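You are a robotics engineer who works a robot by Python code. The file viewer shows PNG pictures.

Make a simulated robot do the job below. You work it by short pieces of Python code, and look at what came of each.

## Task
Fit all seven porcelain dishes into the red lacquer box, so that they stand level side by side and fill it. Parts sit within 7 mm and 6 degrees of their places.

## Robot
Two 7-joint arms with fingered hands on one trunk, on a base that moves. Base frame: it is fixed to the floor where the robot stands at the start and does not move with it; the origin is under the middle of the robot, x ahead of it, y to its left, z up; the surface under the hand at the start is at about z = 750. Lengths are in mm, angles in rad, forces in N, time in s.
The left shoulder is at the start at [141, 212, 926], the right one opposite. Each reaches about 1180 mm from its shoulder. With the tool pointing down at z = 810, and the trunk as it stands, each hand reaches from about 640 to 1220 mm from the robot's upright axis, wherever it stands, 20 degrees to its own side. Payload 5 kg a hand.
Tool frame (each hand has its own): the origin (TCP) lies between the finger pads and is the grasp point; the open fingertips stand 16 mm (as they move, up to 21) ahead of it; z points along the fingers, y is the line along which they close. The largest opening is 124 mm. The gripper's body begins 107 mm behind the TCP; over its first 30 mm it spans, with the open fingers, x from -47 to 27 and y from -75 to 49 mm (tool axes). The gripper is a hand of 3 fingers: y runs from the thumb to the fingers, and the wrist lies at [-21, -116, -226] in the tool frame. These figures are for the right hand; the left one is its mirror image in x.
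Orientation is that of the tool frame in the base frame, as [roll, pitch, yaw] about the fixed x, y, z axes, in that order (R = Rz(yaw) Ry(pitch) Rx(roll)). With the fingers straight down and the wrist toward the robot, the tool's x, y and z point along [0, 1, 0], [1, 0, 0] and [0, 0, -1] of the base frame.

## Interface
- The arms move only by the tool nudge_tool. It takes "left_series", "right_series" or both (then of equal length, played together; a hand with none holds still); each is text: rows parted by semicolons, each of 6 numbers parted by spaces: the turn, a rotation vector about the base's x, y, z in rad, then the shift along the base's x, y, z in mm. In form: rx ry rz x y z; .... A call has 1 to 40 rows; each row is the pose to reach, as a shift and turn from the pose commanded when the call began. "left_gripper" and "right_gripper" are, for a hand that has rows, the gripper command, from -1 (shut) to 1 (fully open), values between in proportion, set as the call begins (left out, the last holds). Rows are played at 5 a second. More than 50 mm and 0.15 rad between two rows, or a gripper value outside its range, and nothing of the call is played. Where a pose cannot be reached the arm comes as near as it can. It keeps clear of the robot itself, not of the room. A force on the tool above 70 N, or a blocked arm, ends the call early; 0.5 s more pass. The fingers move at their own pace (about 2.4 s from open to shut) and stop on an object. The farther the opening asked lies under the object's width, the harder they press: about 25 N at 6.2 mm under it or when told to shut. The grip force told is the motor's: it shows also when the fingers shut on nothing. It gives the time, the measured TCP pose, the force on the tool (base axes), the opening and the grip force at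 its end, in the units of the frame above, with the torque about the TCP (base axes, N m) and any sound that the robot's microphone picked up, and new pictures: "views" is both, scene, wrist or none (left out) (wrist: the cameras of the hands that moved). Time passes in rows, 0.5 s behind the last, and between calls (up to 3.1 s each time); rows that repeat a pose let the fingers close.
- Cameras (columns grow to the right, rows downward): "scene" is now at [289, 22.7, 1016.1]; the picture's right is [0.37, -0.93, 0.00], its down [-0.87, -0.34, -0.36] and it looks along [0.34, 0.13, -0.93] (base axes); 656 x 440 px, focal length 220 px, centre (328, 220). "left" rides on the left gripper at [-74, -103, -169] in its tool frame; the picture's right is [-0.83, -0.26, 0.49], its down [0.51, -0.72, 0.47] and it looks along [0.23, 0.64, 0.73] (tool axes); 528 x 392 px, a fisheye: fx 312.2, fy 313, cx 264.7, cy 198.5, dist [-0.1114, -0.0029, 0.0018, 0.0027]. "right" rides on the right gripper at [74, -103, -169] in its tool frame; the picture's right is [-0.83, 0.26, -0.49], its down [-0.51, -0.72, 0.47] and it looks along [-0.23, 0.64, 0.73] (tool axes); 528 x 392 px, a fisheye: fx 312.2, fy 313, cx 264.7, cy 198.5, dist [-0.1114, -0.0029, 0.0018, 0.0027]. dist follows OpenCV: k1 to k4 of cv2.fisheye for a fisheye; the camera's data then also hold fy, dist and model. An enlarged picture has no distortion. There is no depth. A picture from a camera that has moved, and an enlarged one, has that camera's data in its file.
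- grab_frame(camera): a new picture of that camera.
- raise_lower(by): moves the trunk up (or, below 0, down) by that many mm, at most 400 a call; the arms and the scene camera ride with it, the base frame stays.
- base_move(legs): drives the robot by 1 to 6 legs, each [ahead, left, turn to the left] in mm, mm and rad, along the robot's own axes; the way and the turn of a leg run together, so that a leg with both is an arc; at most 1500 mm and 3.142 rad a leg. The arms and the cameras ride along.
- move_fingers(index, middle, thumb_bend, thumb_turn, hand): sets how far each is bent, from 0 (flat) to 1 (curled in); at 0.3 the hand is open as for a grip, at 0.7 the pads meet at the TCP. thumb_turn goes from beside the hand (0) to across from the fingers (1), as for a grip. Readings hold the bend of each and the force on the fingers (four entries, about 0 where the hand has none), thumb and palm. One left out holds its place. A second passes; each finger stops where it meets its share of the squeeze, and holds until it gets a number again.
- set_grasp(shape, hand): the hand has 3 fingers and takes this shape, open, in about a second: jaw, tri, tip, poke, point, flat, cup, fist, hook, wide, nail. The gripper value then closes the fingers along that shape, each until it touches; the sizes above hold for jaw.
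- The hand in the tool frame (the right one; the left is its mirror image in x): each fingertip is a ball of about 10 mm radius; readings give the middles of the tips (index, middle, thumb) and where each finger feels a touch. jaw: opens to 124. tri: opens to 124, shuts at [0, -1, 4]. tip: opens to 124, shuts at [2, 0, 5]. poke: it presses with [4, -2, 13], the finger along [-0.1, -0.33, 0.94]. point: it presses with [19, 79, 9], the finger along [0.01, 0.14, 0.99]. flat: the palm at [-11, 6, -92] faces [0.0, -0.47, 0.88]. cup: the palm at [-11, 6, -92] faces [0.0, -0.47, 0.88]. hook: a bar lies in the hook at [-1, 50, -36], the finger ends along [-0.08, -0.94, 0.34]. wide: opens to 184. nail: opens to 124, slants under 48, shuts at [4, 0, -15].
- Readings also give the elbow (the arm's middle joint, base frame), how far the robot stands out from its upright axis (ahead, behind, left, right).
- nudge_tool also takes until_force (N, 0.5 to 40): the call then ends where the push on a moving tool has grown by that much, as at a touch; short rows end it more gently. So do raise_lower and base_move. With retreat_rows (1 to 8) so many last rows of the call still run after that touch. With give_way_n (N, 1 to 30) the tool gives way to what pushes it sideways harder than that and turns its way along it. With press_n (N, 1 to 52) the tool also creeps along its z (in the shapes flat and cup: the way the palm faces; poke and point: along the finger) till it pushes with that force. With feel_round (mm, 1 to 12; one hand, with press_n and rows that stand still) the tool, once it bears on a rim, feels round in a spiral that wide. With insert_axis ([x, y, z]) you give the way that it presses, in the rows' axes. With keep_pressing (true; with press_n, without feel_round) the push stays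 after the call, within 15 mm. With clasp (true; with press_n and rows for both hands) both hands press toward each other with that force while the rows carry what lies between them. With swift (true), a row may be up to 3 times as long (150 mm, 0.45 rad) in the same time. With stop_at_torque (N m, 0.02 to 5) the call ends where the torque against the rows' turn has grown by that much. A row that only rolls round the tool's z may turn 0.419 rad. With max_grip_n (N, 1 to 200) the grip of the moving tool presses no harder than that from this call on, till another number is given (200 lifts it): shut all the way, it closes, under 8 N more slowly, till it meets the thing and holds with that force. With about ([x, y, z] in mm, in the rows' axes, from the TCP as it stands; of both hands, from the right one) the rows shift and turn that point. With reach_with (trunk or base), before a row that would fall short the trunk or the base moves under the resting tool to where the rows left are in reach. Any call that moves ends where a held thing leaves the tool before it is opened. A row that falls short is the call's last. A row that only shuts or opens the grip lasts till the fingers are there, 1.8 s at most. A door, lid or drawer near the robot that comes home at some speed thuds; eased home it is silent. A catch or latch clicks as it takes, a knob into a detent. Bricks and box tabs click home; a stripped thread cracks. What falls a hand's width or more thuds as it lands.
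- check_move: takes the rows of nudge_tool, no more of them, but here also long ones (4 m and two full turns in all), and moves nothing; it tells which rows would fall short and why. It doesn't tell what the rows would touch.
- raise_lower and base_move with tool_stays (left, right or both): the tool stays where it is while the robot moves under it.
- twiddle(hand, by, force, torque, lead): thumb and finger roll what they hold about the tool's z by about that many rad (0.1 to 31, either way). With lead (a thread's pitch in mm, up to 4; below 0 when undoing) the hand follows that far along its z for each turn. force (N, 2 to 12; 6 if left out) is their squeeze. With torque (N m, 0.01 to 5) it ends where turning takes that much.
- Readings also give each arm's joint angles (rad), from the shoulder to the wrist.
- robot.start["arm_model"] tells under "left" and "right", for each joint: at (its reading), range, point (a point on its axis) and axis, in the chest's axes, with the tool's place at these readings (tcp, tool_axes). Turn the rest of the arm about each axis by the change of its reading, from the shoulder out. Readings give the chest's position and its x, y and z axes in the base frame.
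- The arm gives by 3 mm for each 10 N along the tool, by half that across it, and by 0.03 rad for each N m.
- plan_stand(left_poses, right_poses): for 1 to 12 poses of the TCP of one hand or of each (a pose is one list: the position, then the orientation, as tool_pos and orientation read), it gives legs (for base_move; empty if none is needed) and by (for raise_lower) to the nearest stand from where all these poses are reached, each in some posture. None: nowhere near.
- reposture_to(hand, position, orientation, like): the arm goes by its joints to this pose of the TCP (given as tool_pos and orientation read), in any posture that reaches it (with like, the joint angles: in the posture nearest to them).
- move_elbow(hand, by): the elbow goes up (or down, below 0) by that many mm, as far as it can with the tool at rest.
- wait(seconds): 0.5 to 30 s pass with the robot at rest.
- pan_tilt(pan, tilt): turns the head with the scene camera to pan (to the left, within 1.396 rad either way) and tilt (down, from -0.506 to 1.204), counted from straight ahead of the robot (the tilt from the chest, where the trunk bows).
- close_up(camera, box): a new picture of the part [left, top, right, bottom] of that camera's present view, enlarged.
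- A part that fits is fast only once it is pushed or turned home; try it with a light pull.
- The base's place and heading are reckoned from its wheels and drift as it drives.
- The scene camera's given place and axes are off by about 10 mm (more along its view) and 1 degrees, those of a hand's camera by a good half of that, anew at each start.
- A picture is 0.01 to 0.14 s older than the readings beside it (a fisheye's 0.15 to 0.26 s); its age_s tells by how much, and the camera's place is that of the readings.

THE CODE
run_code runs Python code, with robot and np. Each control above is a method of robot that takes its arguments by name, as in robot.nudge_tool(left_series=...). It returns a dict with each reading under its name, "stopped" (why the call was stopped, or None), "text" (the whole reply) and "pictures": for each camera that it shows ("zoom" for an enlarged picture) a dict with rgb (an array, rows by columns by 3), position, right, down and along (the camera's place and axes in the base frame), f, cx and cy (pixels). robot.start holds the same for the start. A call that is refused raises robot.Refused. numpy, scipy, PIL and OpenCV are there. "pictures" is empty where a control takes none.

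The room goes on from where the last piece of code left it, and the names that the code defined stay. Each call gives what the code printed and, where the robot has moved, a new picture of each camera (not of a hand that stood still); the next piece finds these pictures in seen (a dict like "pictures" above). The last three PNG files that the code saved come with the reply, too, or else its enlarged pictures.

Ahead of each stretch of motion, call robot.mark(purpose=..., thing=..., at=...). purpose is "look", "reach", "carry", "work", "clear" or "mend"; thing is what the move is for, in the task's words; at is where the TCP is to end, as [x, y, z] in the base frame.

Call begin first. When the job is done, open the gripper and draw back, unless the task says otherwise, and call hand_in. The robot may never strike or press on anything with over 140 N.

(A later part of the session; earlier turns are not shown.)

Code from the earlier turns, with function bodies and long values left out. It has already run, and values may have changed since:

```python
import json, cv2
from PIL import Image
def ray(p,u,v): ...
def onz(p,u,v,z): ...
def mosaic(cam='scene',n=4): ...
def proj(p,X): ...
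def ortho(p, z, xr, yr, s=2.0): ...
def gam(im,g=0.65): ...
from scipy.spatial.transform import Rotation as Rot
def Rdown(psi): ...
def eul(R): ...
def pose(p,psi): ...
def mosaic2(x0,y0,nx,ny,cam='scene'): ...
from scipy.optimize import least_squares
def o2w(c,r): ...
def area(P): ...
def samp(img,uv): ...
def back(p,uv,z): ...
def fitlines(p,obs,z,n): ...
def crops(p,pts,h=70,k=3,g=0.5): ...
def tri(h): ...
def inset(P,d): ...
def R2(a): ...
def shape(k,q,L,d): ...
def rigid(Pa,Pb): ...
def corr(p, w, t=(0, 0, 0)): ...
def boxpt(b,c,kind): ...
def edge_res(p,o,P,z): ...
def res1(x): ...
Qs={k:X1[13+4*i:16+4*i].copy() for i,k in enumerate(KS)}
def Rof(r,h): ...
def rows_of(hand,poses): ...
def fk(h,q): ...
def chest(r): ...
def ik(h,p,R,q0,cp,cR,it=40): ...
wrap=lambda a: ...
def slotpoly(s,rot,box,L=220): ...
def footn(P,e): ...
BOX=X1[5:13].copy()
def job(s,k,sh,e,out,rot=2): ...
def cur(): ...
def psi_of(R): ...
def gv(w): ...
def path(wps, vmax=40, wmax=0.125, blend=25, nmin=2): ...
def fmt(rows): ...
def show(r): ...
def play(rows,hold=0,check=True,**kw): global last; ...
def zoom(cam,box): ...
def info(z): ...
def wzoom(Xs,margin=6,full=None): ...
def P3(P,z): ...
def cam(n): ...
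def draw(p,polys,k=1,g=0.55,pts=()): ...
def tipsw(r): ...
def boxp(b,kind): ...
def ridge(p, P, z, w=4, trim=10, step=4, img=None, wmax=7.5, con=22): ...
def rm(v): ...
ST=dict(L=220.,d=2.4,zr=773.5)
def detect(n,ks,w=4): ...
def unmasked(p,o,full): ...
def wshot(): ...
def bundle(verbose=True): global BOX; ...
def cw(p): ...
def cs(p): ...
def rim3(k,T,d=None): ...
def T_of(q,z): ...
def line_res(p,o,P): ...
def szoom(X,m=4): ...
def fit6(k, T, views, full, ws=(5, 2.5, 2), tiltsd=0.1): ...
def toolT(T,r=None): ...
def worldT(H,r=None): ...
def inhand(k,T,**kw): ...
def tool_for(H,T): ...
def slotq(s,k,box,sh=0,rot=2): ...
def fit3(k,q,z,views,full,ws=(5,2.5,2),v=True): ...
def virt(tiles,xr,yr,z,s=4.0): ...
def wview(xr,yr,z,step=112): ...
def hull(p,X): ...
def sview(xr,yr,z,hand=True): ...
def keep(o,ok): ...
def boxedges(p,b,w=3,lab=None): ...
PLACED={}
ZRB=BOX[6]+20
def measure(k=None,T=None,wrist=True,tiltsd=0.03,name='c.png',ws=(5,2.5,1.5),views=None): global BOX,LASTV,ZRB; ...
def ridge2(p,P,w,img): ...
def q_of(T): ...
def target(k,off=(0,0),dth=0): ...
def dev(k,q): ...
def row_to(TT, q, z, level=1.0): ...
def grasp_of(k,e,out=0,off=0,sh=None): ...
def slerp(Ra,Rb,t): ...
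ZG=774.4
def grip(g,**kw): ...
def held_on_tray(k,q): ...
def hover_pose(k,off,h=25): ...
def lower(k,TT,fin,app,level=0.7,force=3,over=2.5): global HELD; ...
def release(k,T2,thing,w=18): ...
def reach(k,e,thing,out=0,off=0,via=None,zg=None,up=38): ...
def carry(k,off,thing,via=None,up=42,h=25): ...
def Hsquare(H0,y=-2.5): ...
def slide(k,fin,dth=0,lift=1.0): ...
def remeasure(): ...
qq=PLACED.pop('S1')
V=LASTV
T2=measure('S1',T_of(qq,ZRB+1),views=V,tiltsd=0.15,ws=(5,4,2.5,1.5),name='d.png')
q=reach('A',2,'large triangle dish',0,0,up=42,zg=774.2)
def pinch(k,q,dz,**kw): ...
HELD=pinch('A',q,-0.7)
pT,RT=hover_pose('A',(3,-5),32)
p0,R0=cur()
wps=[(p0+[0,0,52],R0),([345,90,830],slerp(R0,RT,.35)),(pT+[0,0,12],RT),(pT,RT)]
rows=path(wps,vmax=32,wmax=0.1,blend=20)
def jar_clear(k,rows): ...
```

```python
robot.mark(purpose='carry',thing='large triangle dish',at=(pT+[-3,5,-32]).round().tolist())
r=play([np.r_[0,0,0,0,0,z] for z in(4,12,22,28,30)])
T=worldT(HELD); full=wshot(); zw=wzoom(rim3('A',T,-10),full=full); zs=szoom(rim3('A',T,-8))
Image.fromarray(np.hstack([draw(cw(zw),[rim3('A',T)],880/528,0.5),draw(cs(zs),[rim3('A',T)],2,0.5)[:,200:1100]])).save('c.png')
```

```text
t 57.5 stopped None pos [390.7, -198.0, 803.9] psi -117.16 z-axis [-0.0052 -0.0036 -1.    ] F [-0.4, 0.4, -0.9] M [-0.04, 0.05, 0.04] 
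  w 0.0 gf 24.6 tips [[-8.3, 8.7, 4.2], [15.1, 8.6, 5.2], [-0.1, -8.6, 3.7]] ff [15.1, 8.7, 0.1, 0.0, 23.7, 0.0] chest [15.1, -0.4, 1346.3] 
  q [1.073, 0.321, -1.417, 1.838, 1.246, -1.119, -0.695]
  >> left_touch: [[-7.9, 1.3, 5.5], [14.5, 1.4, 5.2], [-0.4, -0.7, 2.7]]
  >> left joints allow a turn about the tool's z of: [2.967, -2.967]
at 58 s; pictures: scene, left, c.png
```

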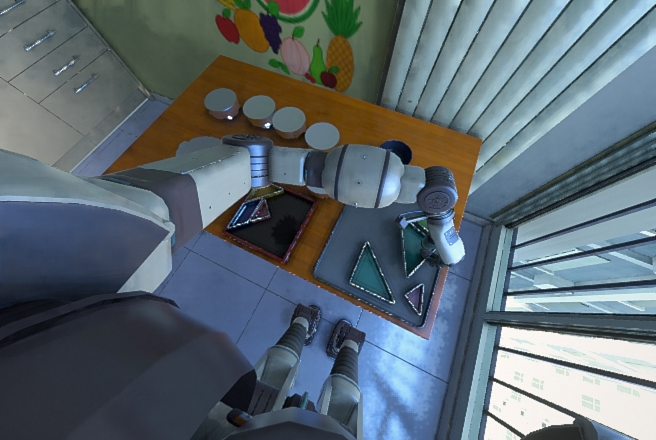

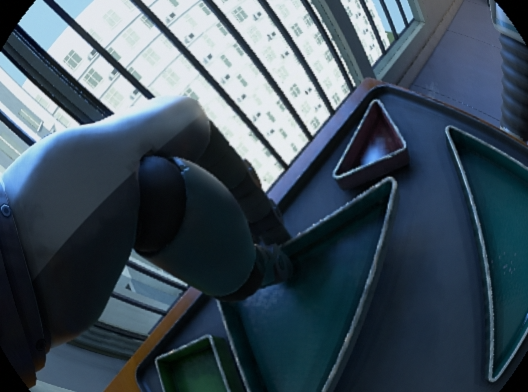

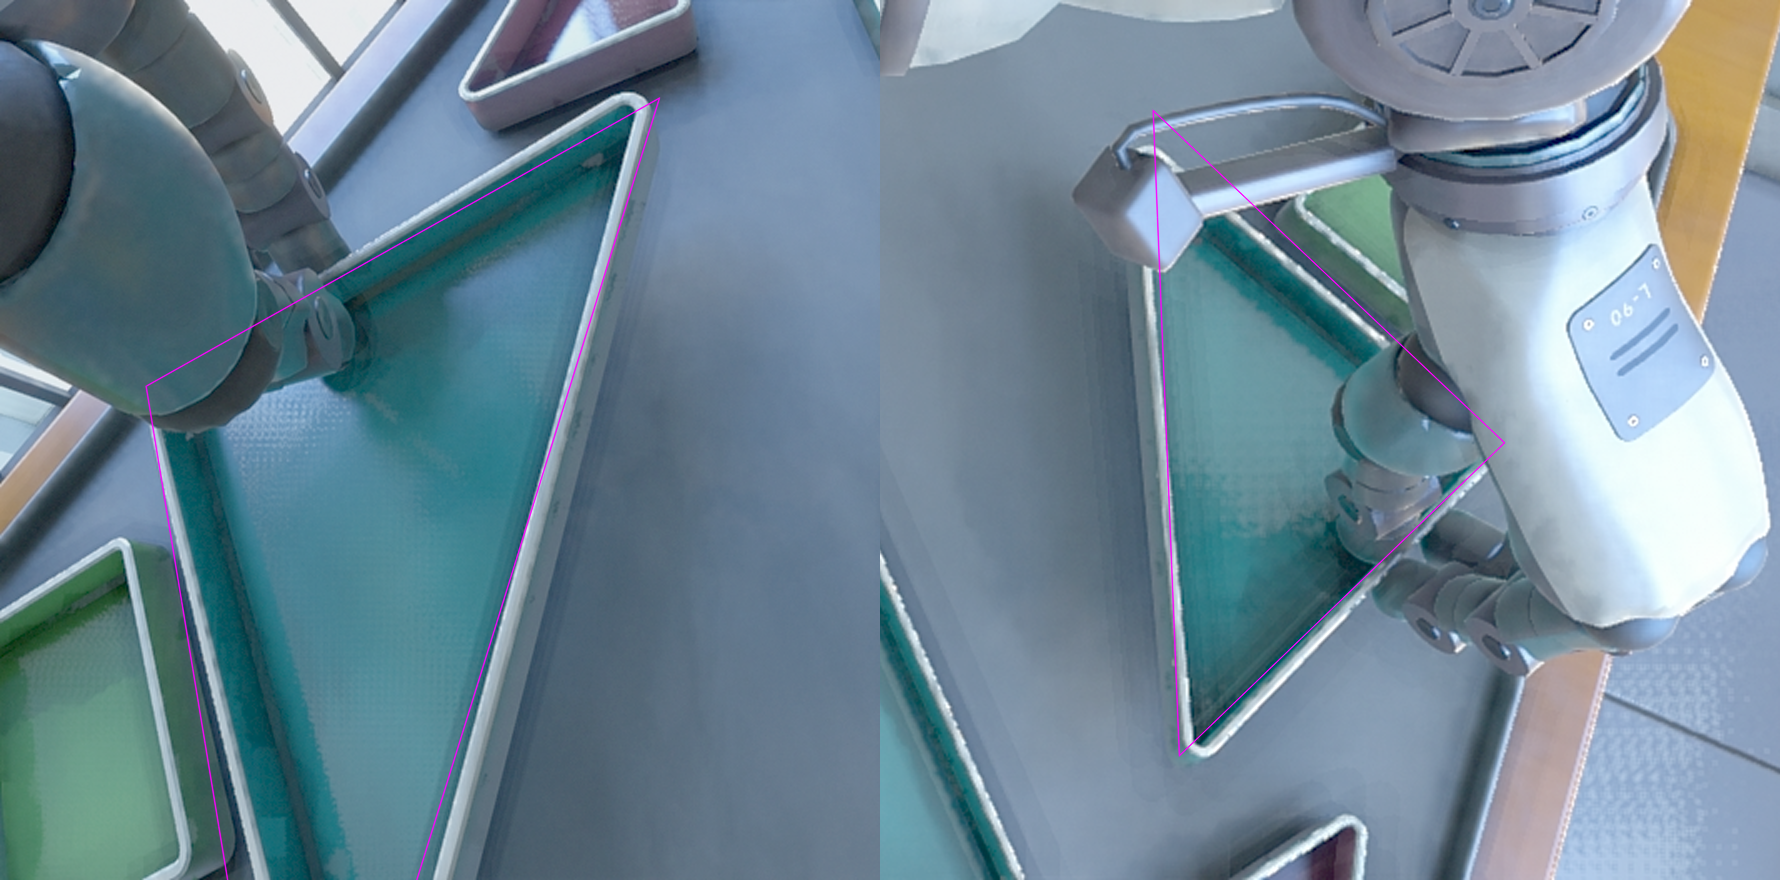

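```python
def fitpinch(k,T,views,full,ws=(8,5,3,2)):
    # 6-DoF fit about the pinch point, whose height in the hand is held by a prior
    c=cur()[0]
    for w in ws:
        P=rim3(k,T); ob=[]
        for p,t in views:
            pc=cw(p) if t=='w' else cs(p); o=ridge(pc,P,0,w=w,step=3,trim=8,img=gam(p['rgb'],0.7).min(2).astype(float),con=15)
            if t=='w': o=unmasked(p,o,full)
            if len(o): ob.append((t,pc,o))
        def mk(v): D=Rot.from_rotvec(v[3:6]); return (c+v[:3]+D.apply(T[0]-c),D.as_matrix()@T[1])
        def res(v):
            r=[line_res(dict(pc,position=pc['position']+(v[6:9] if t=='s' else 0)),o,rim3(k,mk(v)))/0.3 for t,pc,o in ob]
            r=np.concatenate(r); r=np.sign(r)*np.sqrt(np.log1p(r**2))*0.6
            return np.r_[r,v[:3]/[3,3,0.7],v[6:9]/1.5,v[3:6]/0.2]
        s=least_squares(res,np.zeros(9),x_scale='jac'); Tn=mk(s.x); T=Tn
    print(k,[np.bincount(o[:,0].astype(int),minlength=len(P)).tolist() for t,pc,o in ob],'scene off',s.x[6:].round(1),'rpy',np.degrees(Rot.from_matrix(T[1]).as_euler('xyz')).round(1),'\n',rim3(k,toolT(T)).round(1))
    return T
T=fitpinch('A',worldT(HELD),[(zw,'w'),(zs,'s')],full)
Image.fromarray(np.hstack([draw(cw(zw),[rim3('A',T)],880/528,0.5),draw(cs(zs),[rim3('A',T)],2,0.5)[:,200:1100]])).save('c.png')
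```

```text
A [[23, 49, 25], [25, 51, 41]] scene off [0.7 0.4 0.3] rpy [   2.8   -3.1 -160.9] 
 [[  46.9    0.6   -1.2]
 [  43.3 -146.4    8.6]
 [-100.5    4.1   -1.3]]
at 58 s; pictures: c.png
```

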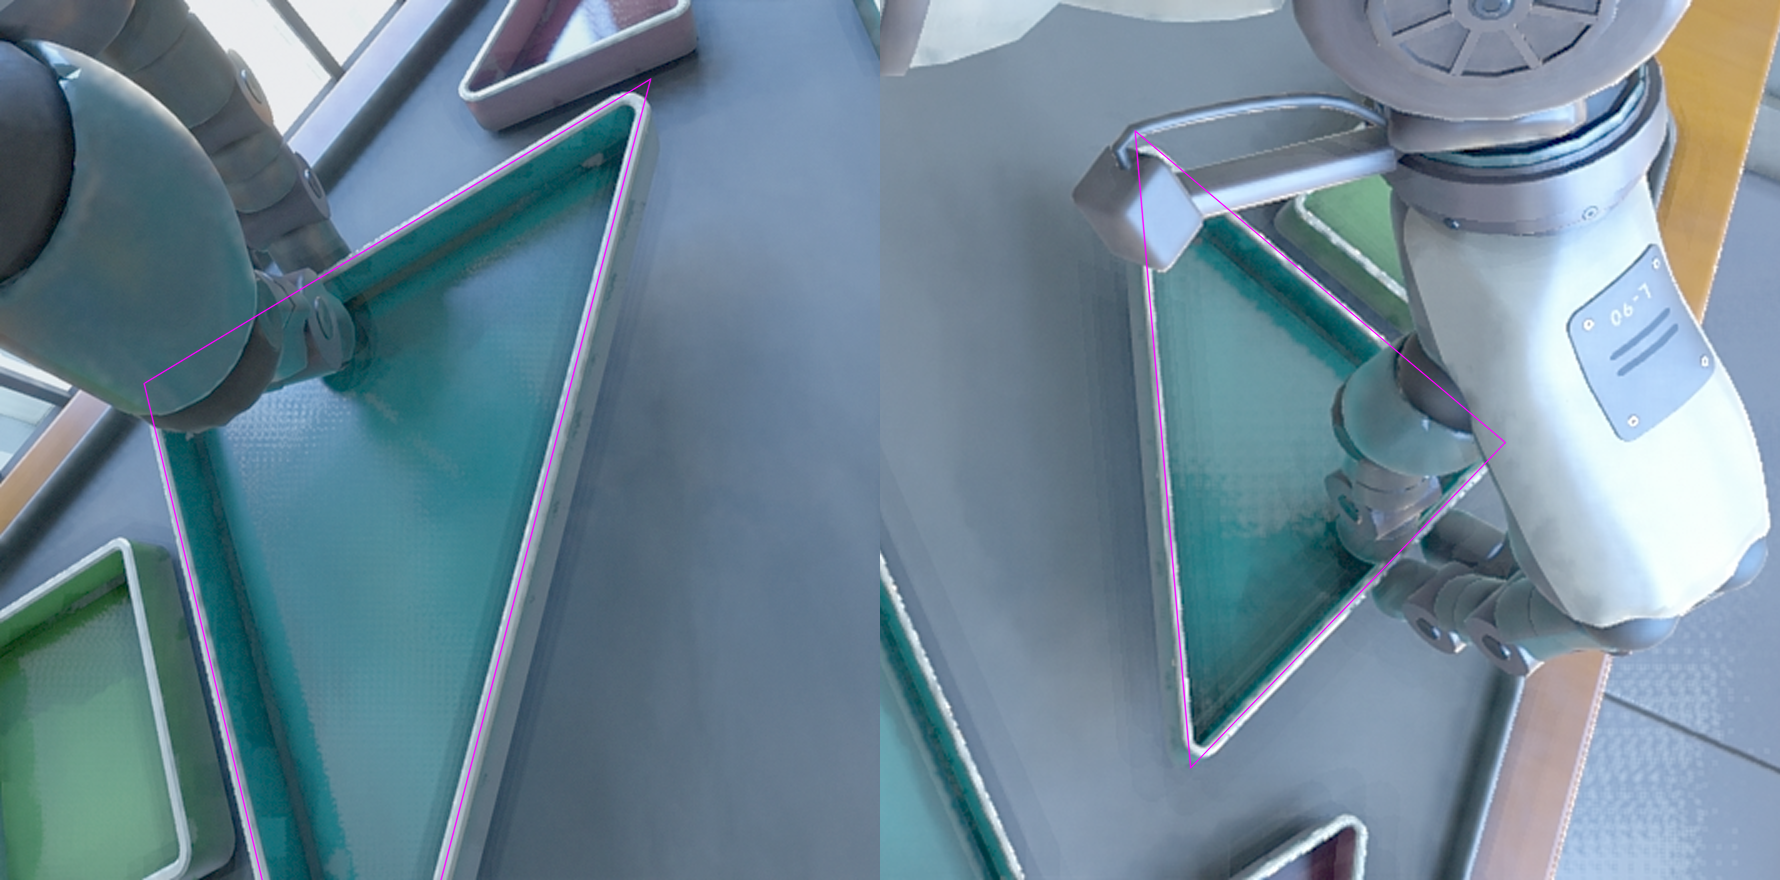

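```python
HELD=toolT(T)
pT,RT=tool_for(HELD,T_of(target('A',(3,-5)),ZRB+30)); p0,R0=cur(); print(pT,np.degrees(psi_of(RT)),RT[:,2])
wps=[(p0+[-3,25,22],slerp(R0,RT,.03)),([345,90,830],slerp(R0,RT,.35)),(pT+[0,0,12],RT),(pT,RT)]
rows=path(wps,vmax=32,wmax=0.1,blend=20); print(len(rows),min(jar_clear('A',rows)))
r=play(rows,hold=1)
TT=measure('A',worldT(HELD),tiltsd=0.06,ws=(7,5,2.5,1.5)); print(rim3('A',toolT(TT)).round(1))
```

```text
[293.87406961 279.58270458 808.70832005] -49.18919386038839 [-0.04403089  0.04964763 -0.99779577]
20 34
t 62.1 stopped None pos [291.1, 278.2, 808.2] psi -49.46 z-axis [-0.0392  0.0566 -0.9976] F [0.4, -0.7, -0.4] M [-0.07, -0.06, 0.01] 
  w 0.0 gf 25.1 tips [[-8.3, 8.7, 4.2], [15.1, 8.6, 5.2], [-0.1, -8.6, 3.7]] ff [15.1, 8.6, 0.1, 0.0, 23.8, 0.0] chest [15.8, 0.4, 1346.8] 
  q [0.48, 1.52, -1.173, 2.414, 0.419, -0.499, 0.489]
  >> left_touch: [[-8.7, 1.3, 4.7], [14.4, 2.9, 5.2], [0.6, -1.4, 3.2]]
  >> left joints allow a turn about the tool's z of: [0.0, -0.524]
n [(0, 'held', 93), (0, 'it', 49), (0, 'ot', 69), (0, 'M', 54), (0, 'P', 4), (1, 'held', 91), (1, 'it', 29), (1, 'ot', 49), (1, 'M', 33), (1, 'P', 32), (1, 'S1', 37)]
cam d [-0.2 -0.2  0.2] [0.37 0.11 0.05] [ 0.6  3.  -2.4] box [331.  306.5] -2.88 moved [ 0.6 -8.2] ZRB 780.2
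 placed M ([0.8, 11.8], 0.08)
 placed P ([1.1, 11.0], -0.22)
 placed S1 ([4.0, 10.7], -0.89)
 held A [255.9 312.8 811.2] rpy [  0.76  -0.82 -92.7 ] sd [0.67 0.66 0.68] [0.32 0.57 0.1 ] rim z [812.2 809.3 812.3] dev ([-2.0, 2.5], 0.19)
[[  46.7   -1.6   -3.5]
 [  42.1 -148.3    9.4]
 [-100.6    3.    -5. ]]
at 62 s; pictures: scene, left, c.png
```

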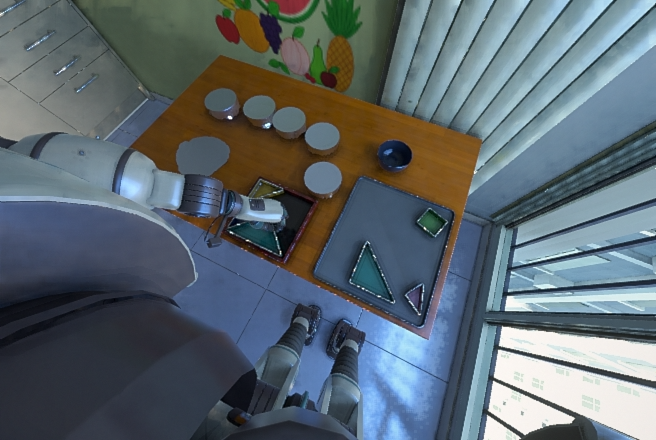

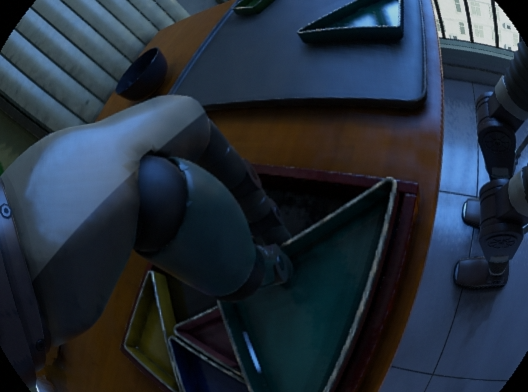

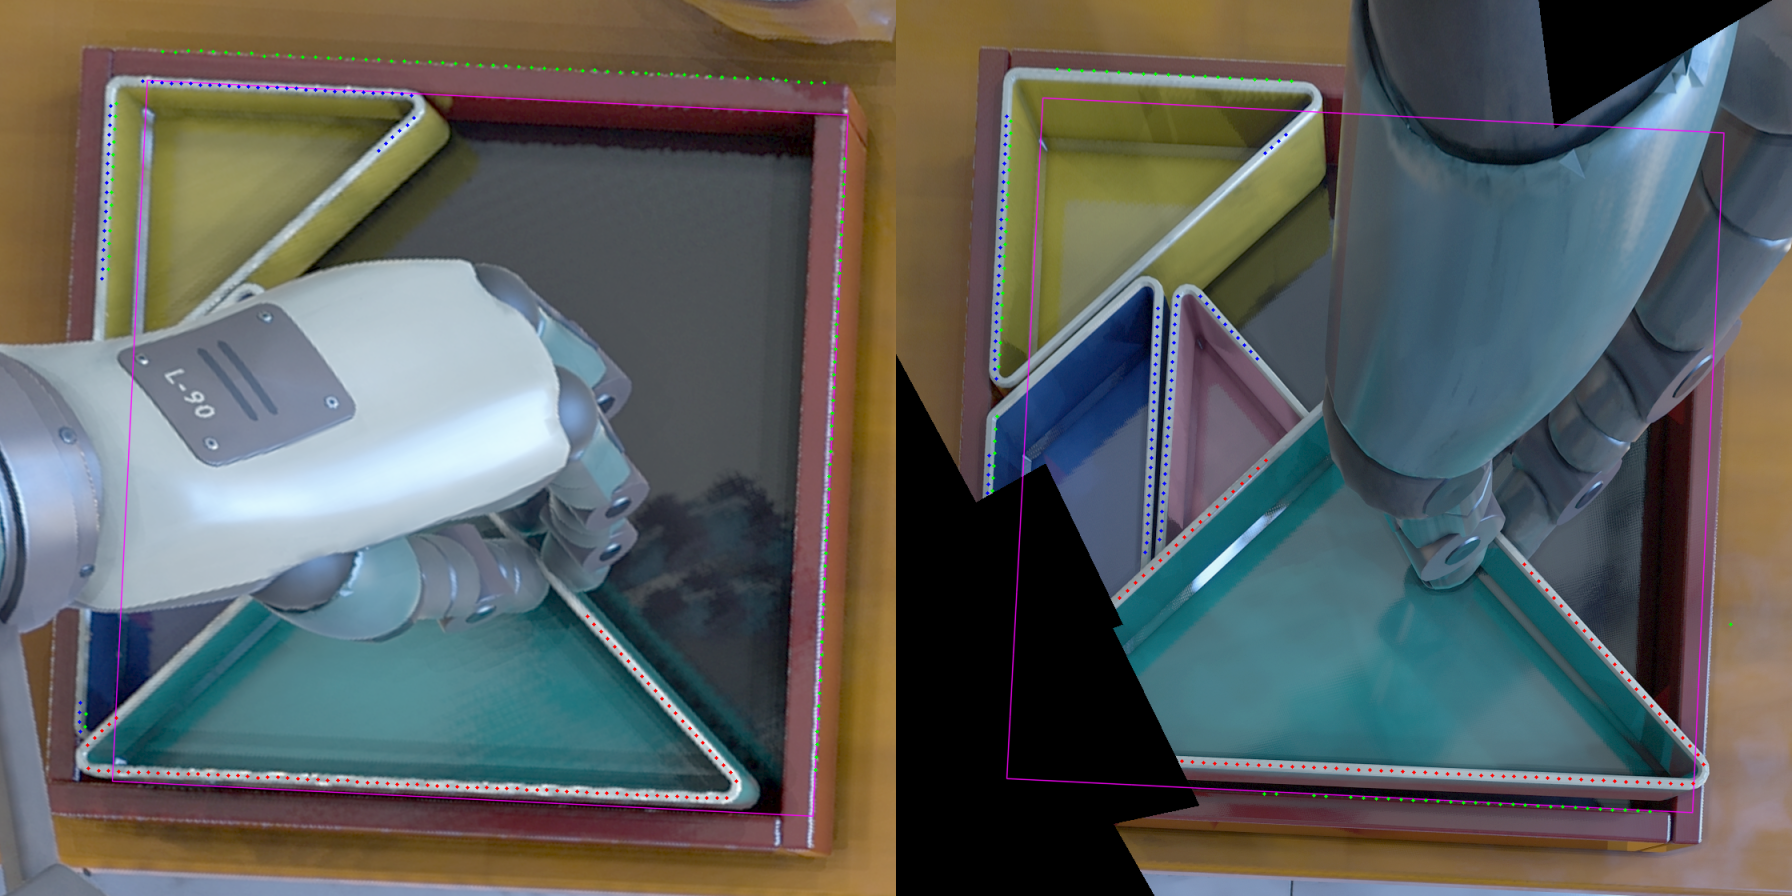

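```python
BOX[:3]=[330.4,314.7,np.radians(-2.82)]; ZRB=779.7
PLACED['M']=target('M',(1.1,1.1),np.radians(-.1)); PLACED['P']=target('P',(2.2,1.2),np.radians(-.08)); PLACED['S1']=target('S1',(0.4,1.0),np.radians(-.92))
_be=boxedges
def boxedges(p,b,w=3,lab=None): return _be(p,b,min(w,2.5),lab)
TT=measure('A',TT,tiltsd=0.06,ws=(3,3,2.5,1.5),views=LASTV); print(rim3('A',toolT(TT)).round(1))
```

```text
n [(0, 'held', 93), (0, 'it', 49), (0, 'ot', 76), (0, 'M', 54), (0, 'P', 3), (1, 'held', 91), (1, 'it', 22), (1, 'ot', 78), (1, 'M', 96), (1, 'P', 53), (1, 'S1', 36)]
cam d [-0.1 -0.1  0.6] [ 0.02  0.04 -0.05] [0.9 2.1 0.8] box [330.8 314.9] -2.84 moved [0.4 0.2] ZRB 780.0
 placed M ([0.9, 1.1], -0.08)
 placed P ([2.0, 1.3], -0.03)
 placed S1 ([0.1, 1.1], -0.91)
 held A [255.9 312.4 807.3] rpy [  0.67  -0.31 -92.6 ] sd [0.66 0.63 0.41] [0.29 0.57 0.09] rim z [808.2 806.4 807.5] dev ([-1.3, -6.2], 0.24)
[[  46.5   -1.     0.4]
 [  41.6 -147.8   12.3]
 [-100.8    3.8   -0.2]]
at 62 s; pictures: c.png
```

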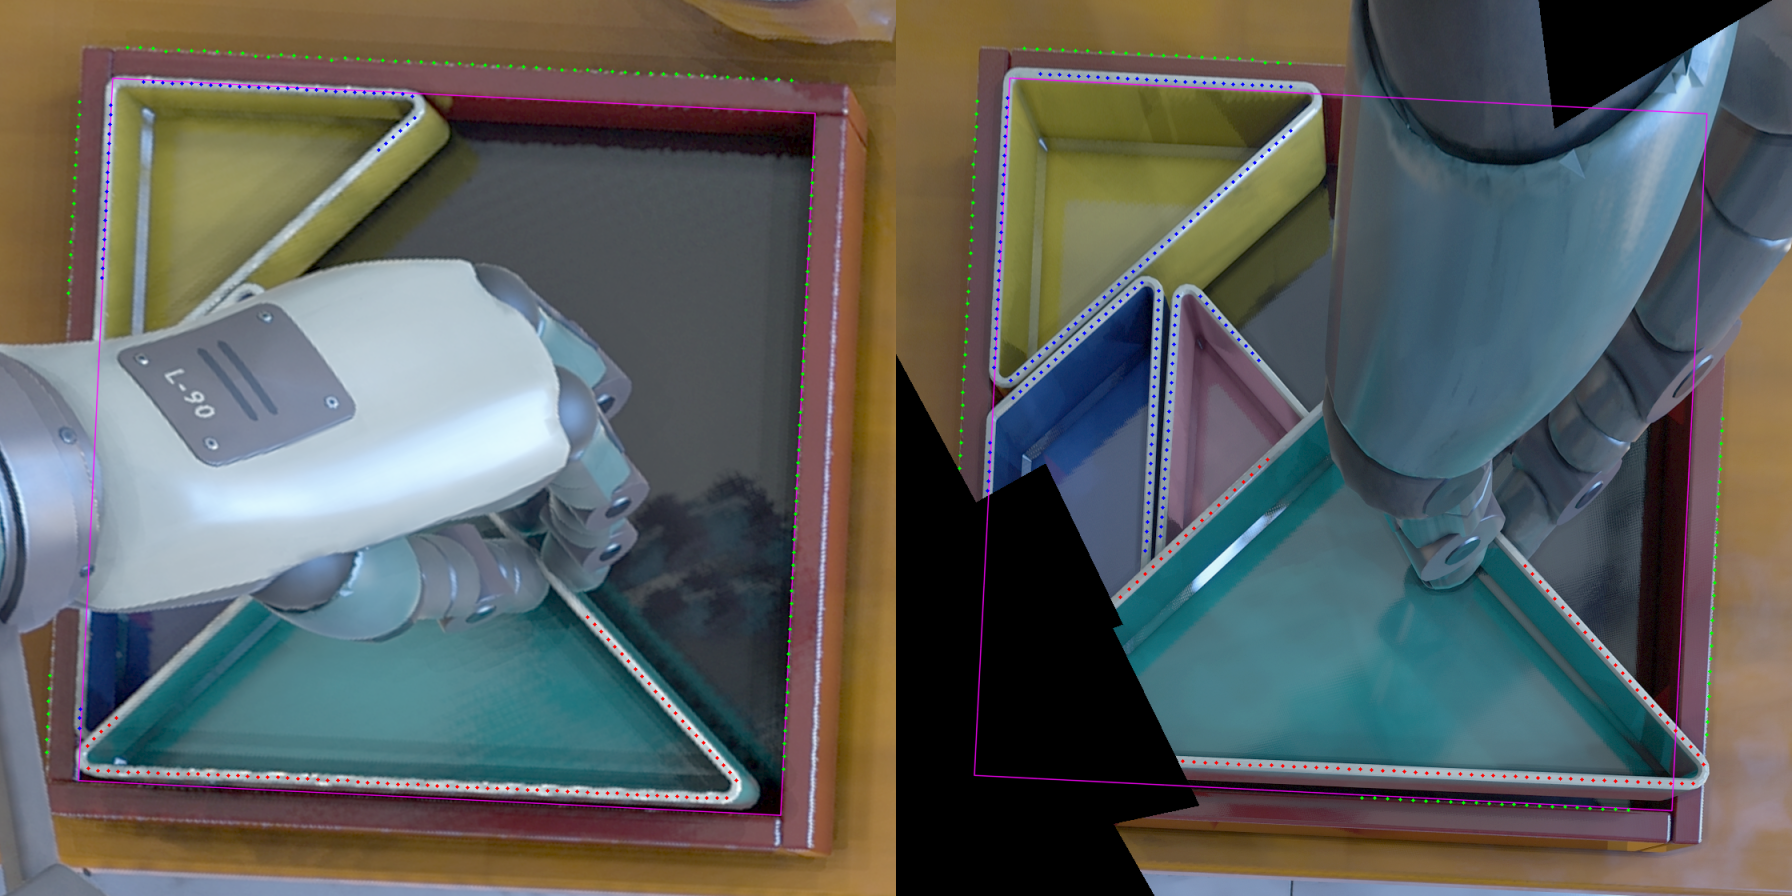

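```python
def lower(k,TT,fin,app,level=0.7,force=3,over=2.5,dth=0,tiltsd=0.03,zs=(4.8,3.2,2.4)):
    global HELD
    HELD=toolT(TT); fin=np.array(fin,float); app=np.array(app,float); h=TT[0][2]-ZRB
    pl=[(1,max(h-2,23.5)),(1,21.5),(1,17),(1,12),(0.95,7.8),(0.65,zs[0]),(0.25,zs[1]),(0,zs[2])]+[(0,z) for z in np.arange(1.4,-over-.01,-1)]
    rows=[row_to(TT,target(k,fin+a*(app-fin),dth),ZRB+z,level) for a,z in pl]
    r=play(rows,until_force=force)
    return measure(k,worldT(HELD),tiltsd=tiltsd,ws=(4,3,2.5,1.5))
T2=lower('A',TT,(-0.4,1.8),(2.2,-3.5),level=0.9)
```

```text
t 65.2 stopped stopped in row 12 (left hand): the force on the tool changed by as much as was asked; the commanded pose now lies on the row's line, as far along as the tool got pos [293.5, 287.8, 780.4] psi -49.49 z-axis [-0.051   0.0597 -0.9969] F [0.8, 0.0, 0.0] M [-0.03, -0.01, 0.0] 
  w 0.0 gf 24.9 tips [[-8.3, 8.7, 4.2], [15.1, 8.6, 5.2], [-0.1, -8.6, 3.7]] ff [15.4, 8.8, 0.0, 0.1, 24.0, 0.1] chest [16.1, 0.4, 1346.7] 
  q [0.464, 1.487, -1.18, 2.351, 0.428, -0.473, 0.456]
  >> left_touch: [[-8.3, 1.6, 5.2], [14.9, 1.4, 5.2], [0.1, -1.6, 3.0]]
  >> left joints allow a turn about the tool's z of: [0.0, -1.92]
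  >> stopped in row 12 (left hand): the force on the tool changed by as much as was asked; the commanded pose now lies on the row's line, as far along as the tool got
n [(0, 'held', 93), (0, 'it', 49), (0, 'ot', 77), (0, 'M', 60), (0, 'P', 11), (1, 'held', 88), (1, 'ot', 68), (1, 'M', 76), (1, 'P', 58), (1, 'S1', 47)]
cam d [-0.  -0.   0.3] [-0.    0.11 -0.02] [0.2 0.5 0.4] box [331.4 315. ] -2.75 moved [0.5 0.1] ZRB 779.9
 placed M ([0.9, 1.2], -0.18)
 placed P ([2.1, 1.4], -0.11)
 placed S1 ([1.1, 2.0], -0.15)
 held A [259.1 321.6 780.3] rpy [ -0.16   0.07 -92.6 ] sd [0.69 0.64 0.39] [0.28 0.56 0.09] rim z [780.1 780.5 780.2] dev ([0.8, 3.2], 0.15)
at 65 s; pictures: scene, left, c.png
```

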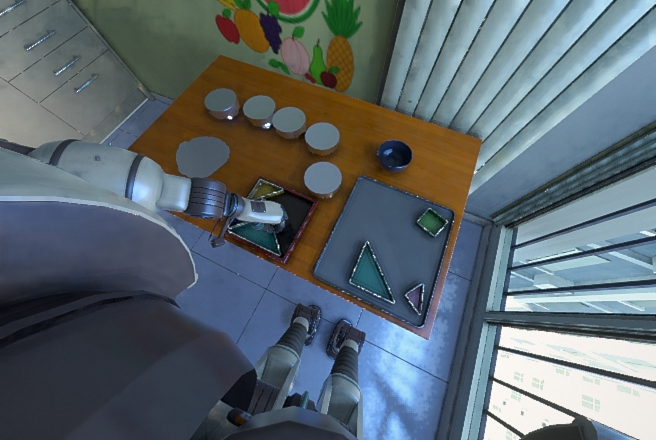

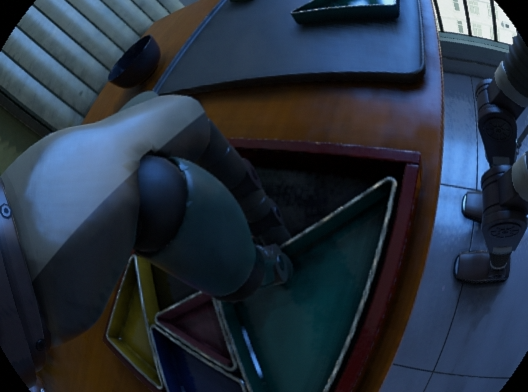

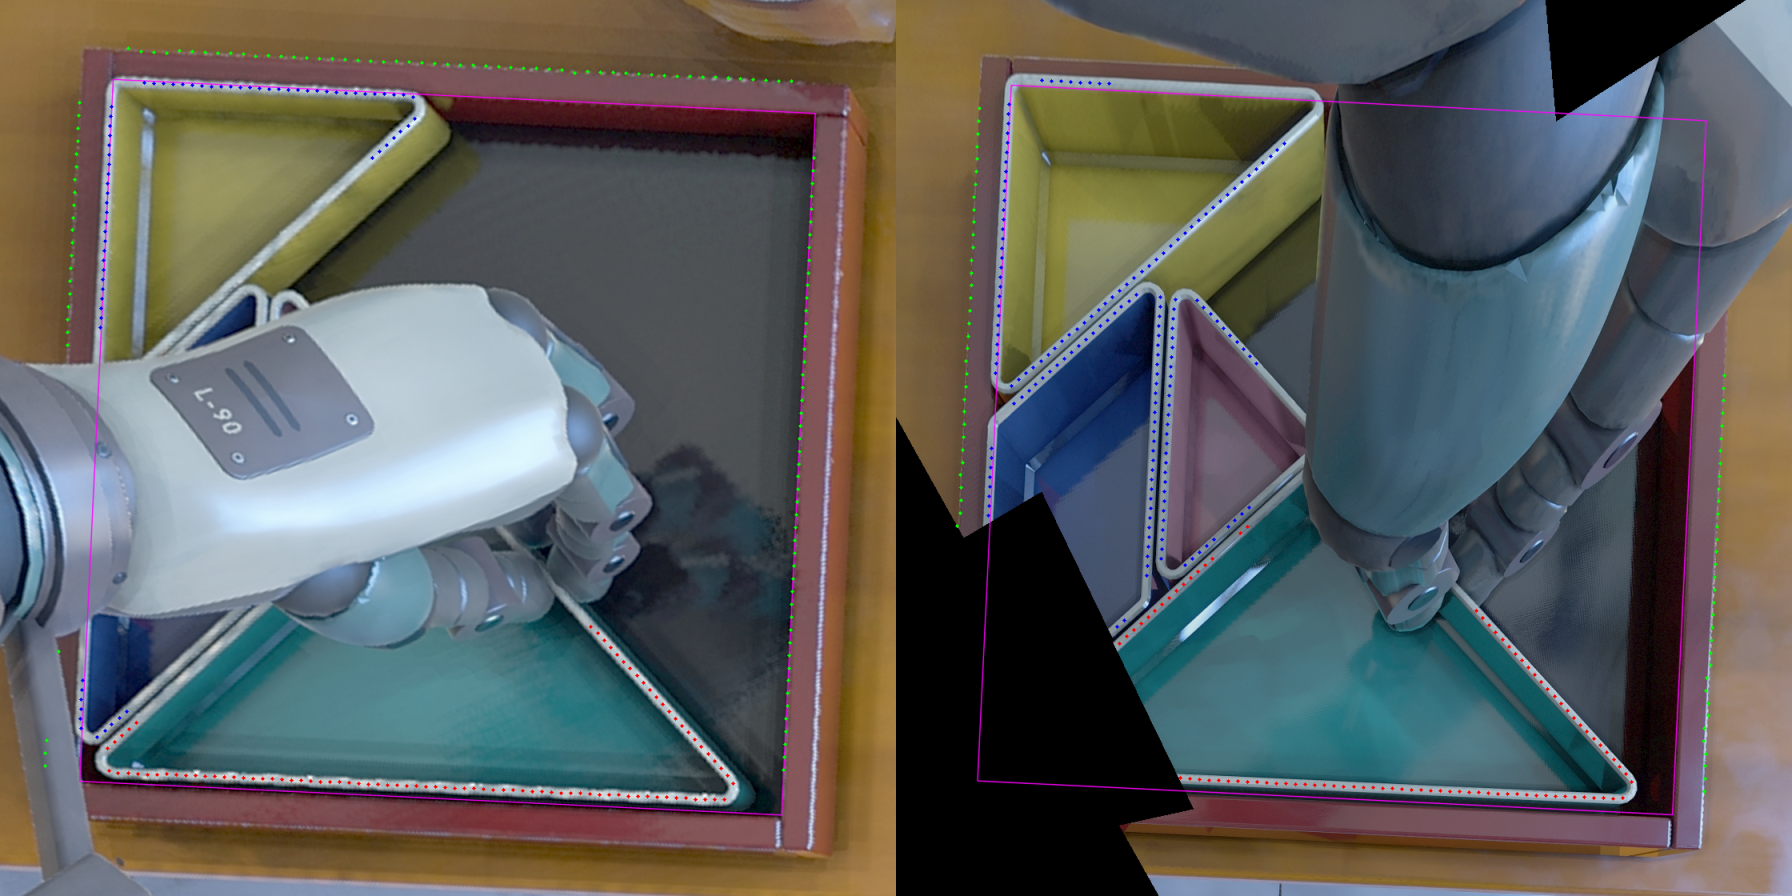

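```python
def Rtilt(psi,deg): return Rdown(psi)@Rot.from_euler('x',np.radians(-deg)).as_matrix()
def reach(k,e,thing,out=0,off=0,via=None,zg=None,up=38,tilt=0,dy=0):
    g,pg=grasp_of(k,e,out,off); p0,R0=cur(); Rg=Rtilt(pg,tilt); zg=zg or ZG; g=g+dy*Rdown(pg)[:2,1]
    robot.mark(purpose='reach',thing=thing,at=np.r_[g,zg].round().tolist())
    w=[(p0+[0,0,up],R0)]+([(via,slerp(R0,Rg,.6))] if via is not None else [])+[(np.r_[g,zg+40],Rg),(np.r_[g,zg],Rg)]
    rows=path(w,vmax=38,blend=14); print('to',g.round(1),np.degrees(pg).round(1),(rows[[0,1,2,-4,-3,-2,-1],3:]+p0).round().tolist())
    r=play(rows)
    full=wshot(); zw=wzoom(rim3(k,T_of(Qs[k],ST['zr']),-10),full=full)
    q=fit3(k,Qs[k],ST['zr'],[(zw,'w')],full); print(rim3(k,toolT(T_of(q,ST['zr']))).round(1)); return q
r=release('A',T2,'large triangle dish',16)
assert r['left_gripper_width']>10
q=reach('B',2,'second large triangle dish',1,0,via=[325,140,818],up=36,zg=774.8,tilt=8,dy=-0.5)
measure(wrist=False,ws=(3,2.5,1.5))
```

```text
t 66.6 stopped None pos [293.3, 287.9, 780.6] psi -49.49 z-axis [-0.0523  0.0612 -0.9968] F [1.0, 1.3, 1.1] M [-0.01, 0.02, -0.03] 
  w 16.6 gf 0.2 tips [[-7.5, 17.6, 5.6], [15.0, 17.6, 4.9], [0.3, -18.5, 4.1]] ff [0.0, 0.0, 0.0, 0.0, 0.0, 0.0] chest [16.0, 0.4, 1346.8] 
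  q [0.464, 1.487, -1.18, 2.351, 0.431, -0.476, 0.454]
  >> left_mean force: [0.61, -0.11, 0.13]
  >> right_mean force: [-0.12, -0.03, -0.19]
  >> left joints allow a turn about the tool's z of: [0.0, -1.92]
to [279.  -9.] -92.6 [[293.0, 288.0, 791.0], [294.0, 285.0, 814.0], [301.0, 251.0, 817.0], [285.0, 11.0, 815.0], [279.0, -9.0, 801.0], [279.0, -9.0, 782.0], [279.0, -9.0, 775.0]]
t 69.7 stopped None pos [278.7, -12.1, 774.4] psi -92.47 z-axis [-0.0121 -0.1397 -0.9901] F [0.8, 0.8, -0.3] M [0.01, 0.01, -0.01] 
  w 16.7 gf 0.1 tips [[-7.7, 16.2, 5.2], [15.0, 17.6, 4.9], [0.3, -18.5, 4.1]] ff [0.0, 0.0, 0.0, 0.0, 0.0, 0.0] chest [16.2, 0.3, 1346.5] 
  q [0.709, 0.873, -1.335, 2.262, 0.908, -0.756, -0.41]
  >> left joints allow a turn about the tool's z of: [4.189, -2.094]
B fit3 n [[30, 16, 8]] med 0.07 [277.9 -61.3] 42.89
[[-48.4   0.    0.4]
 [-47.3 145.9  21.1]
 [ 99.   -0.9  -0.6]]
n [(0, 'it', 63), (0, 'ot', 50), (0, 'M', 22), (0, 'A', 74)]
cam d [ 0.1  0.1 -0.5] [-0. -0.  0.] [0. 0. 0.] box [333.8 316.7] -2.46 moved [2.4 1.7] ZRB 779.9
 placed M ([1.1, 0.9], -0.79)
 placed P ([0.2, -0.3], -0.4)
 placed S1 ([-1.0, 0.2], -0.43)
 placed A ([-0.6, 3.3], -0.22)
at 70 s; pictures: scene, left, c.png
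```

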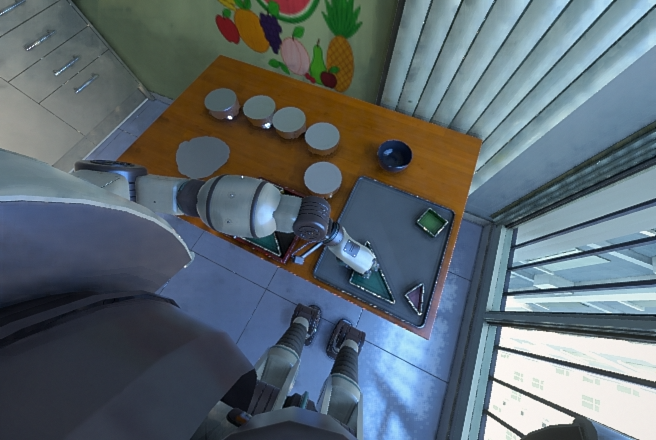

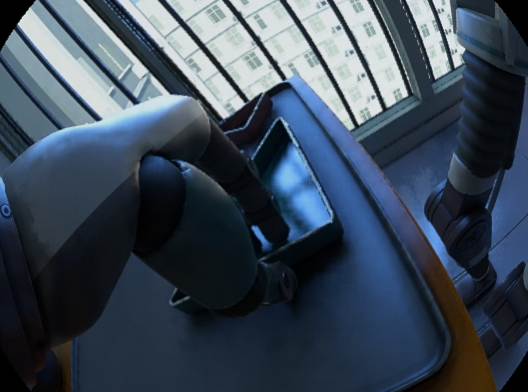

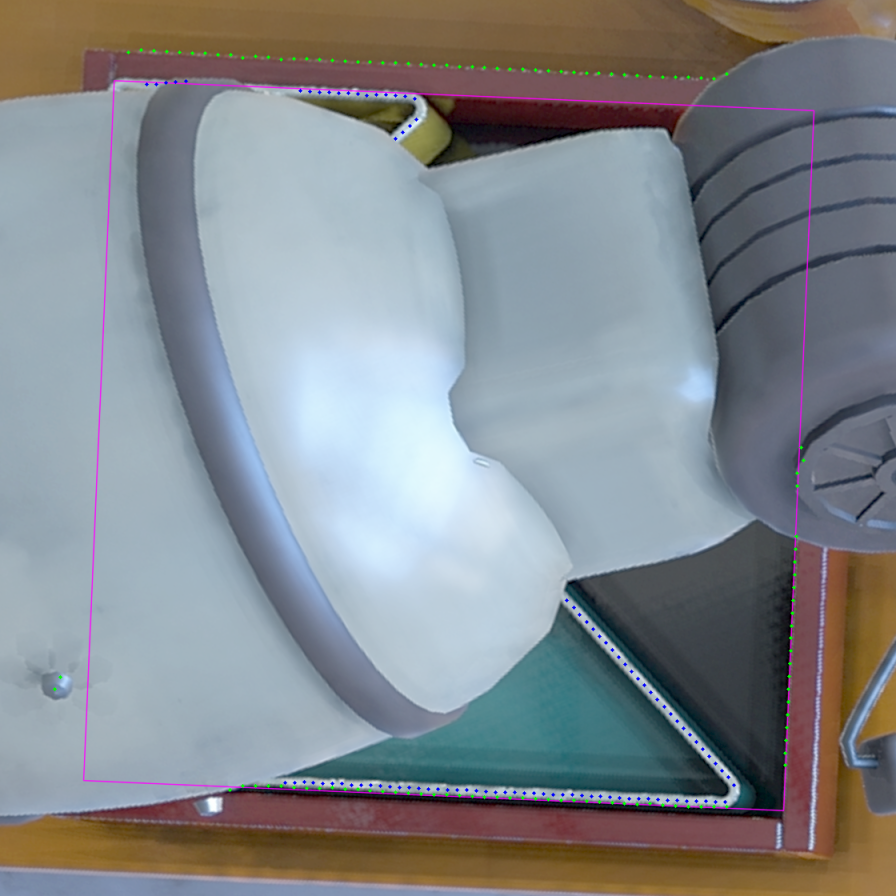

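```python
BOX[:3]=[331.4,315.0,np.radians(-2.75)]; ZRB=779.9
PLACED['M']=target('M',(0.9,1.2),np.radians(-.18)); PLACED['P']=target('P',(2.1,1.4),np.radians(-.1)); PLACED['S1']=target('S1',(1.1,2.0),np.radians(-.15)); PLACED['A']=target('A',(0.8,3.2),np.radians(.15))
def boxedges(p,b,w=3,lab=None):
    o=_be(p,b,min(w,2.5),lab); m=np.ones(p['rgb'].shape[:2],bool)
    for n in PLACED: m&=~hull(p,rim3(n,T_of(PLACED[n],ZRB),-5))
    o['it']=keep(o['it'],m); return o
HELD=pinch('B',q,-0.5)
```

```text
wall y -0.3
t 71.8 stopped None pos [280.5, -10.6, 773.4] psi -92.43 z-axis [-0.01   -0.1398 -0.9901] F [0.8, -0.7, 0.0] M [0.06, -0.05, -0.01] 
  w 0.1 gf 24.7 tips [[-9.0, 7.4, 3.7], [15.7, 7.2, 4.9], [-0.3, -10.3, 3.2]] ff [14.6, 10.0, 0.1, 0.0, 24.4, 0.0] chest [16.1, 0.4, 1346.5] 
  q [0.709, 0.873, -1.335, 2.262, 0.908, -0.756, -0.412]
  >> left_mean force: [0.29, -0.37, 0.13]
  >> left_touch: [[-8.9, 1.7, 2.7], [15.1, 1.4, 3.9], [-0.6, -2.0, 4.3]]
  >> right_mean force: [-0.16, -0.21, 0.05]
  >> left joints allow a turn about the tool's z of: [4.189, -2.094]
B fit3 n [[32, 16, 7]] med 0.1 [279.  -62.4] 43.65
[[-49.6   3.4  -0.2]
 [-46.8 149.3  20.4]
 [ 97.7   0.7  -1.2]]
at 72 s; pictures: scene, left, 444_zoom.png
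```

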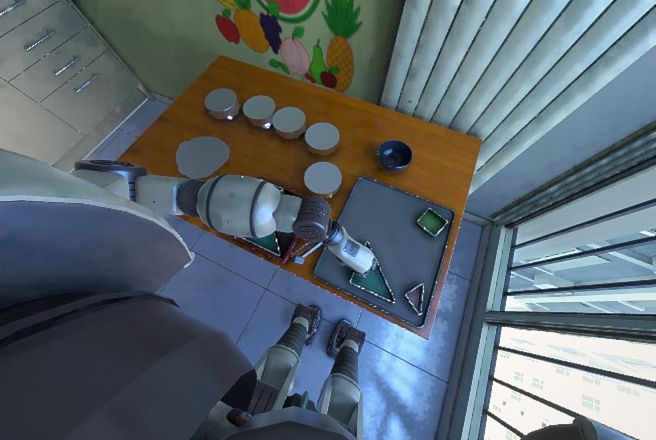

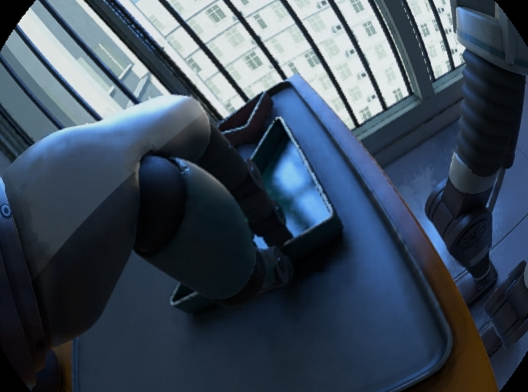

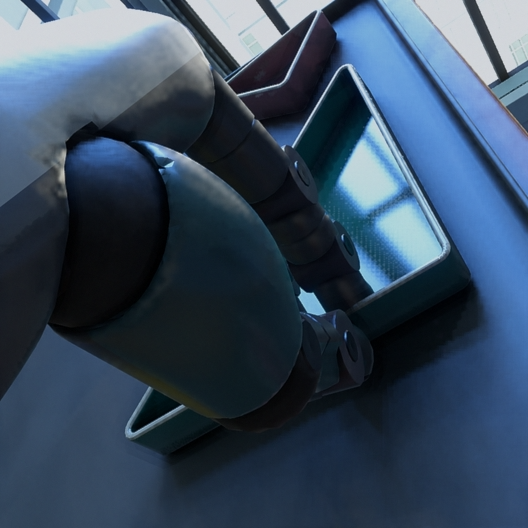

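```python
p0,R0=cur(); pT,RT=tool_for(HELD,T_of(target('B'),ZRB))
robot.mark(purpose='carry',thing='second large triangle dish',at=pT.round().tolist())
ax=-R0[:,0]*np.radians(4)
r=play([np.r_[ax*a,0,0,z] for a,z in((.3,4),(.6,12),(.9,22),(1,28),(1,30))])
T=worldT(HELD); D=Rot.from_rotvec(-ax*1.3); c=cur()[0]; T=(c+D.apply(T[0]-c),D.as_matrix()@T[1])
full=wshot(); zw=wzoom(rim3('B',T,-10),full=full); zs=szoom(rim3('B',T,-8))
T=fitpinch('B',T,[(zw,'w'),(zs,'s')],full)
Image.fromarray(np.hstack([draw(cw(zw),[rim3('B',T)],880/528,0.5),draw(cs(zs),[rim3('B',T)],2,0.5)[:,200:1100]])).save('c.png')
```

```text
t 73.1 stopped None pos [279.6, -9.6, 804.6] psi -92.50 z-axis [-0.011  -0.2058 -0.9785] F [-0.3, -0.1, -2.0] M [0.12, -0.04, -0.01] 
  w 0.1 gf 25.0 tips [[-8.7, 8.4, 4.6], [14.1, 8.2, 5.3], [-2.0, -9.6, 3.8]] ff [14.7, 9.8, 0.0, 0.0, 24.5, 0.0] chest [16.1, 0.4, 1346.5] 
  q [0.723, 0.916, -1.321, 2.306, 0.983, -0.7, -0.45]
  >> left_touch: [[-10.4, 0.3, 2.5], [13.3, 1.0, 2.5], [-1.2, -2.5, 4.3]]
  >> left joints allow a turn about the tool's z of: [4.189, -2.094]
B [[35, 14, 8], [44, 65, 16]] scene off [ 0.3 -0.2  0.8] rpy [ 1.8  0.3 43.4] 
 [[-50.6   2.2  -1.4]
 [-48.3 145.8  31.7]
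 [ 96.7  -0.8   1.5]]
at 73 s; pictures: scene, left, c.png
```

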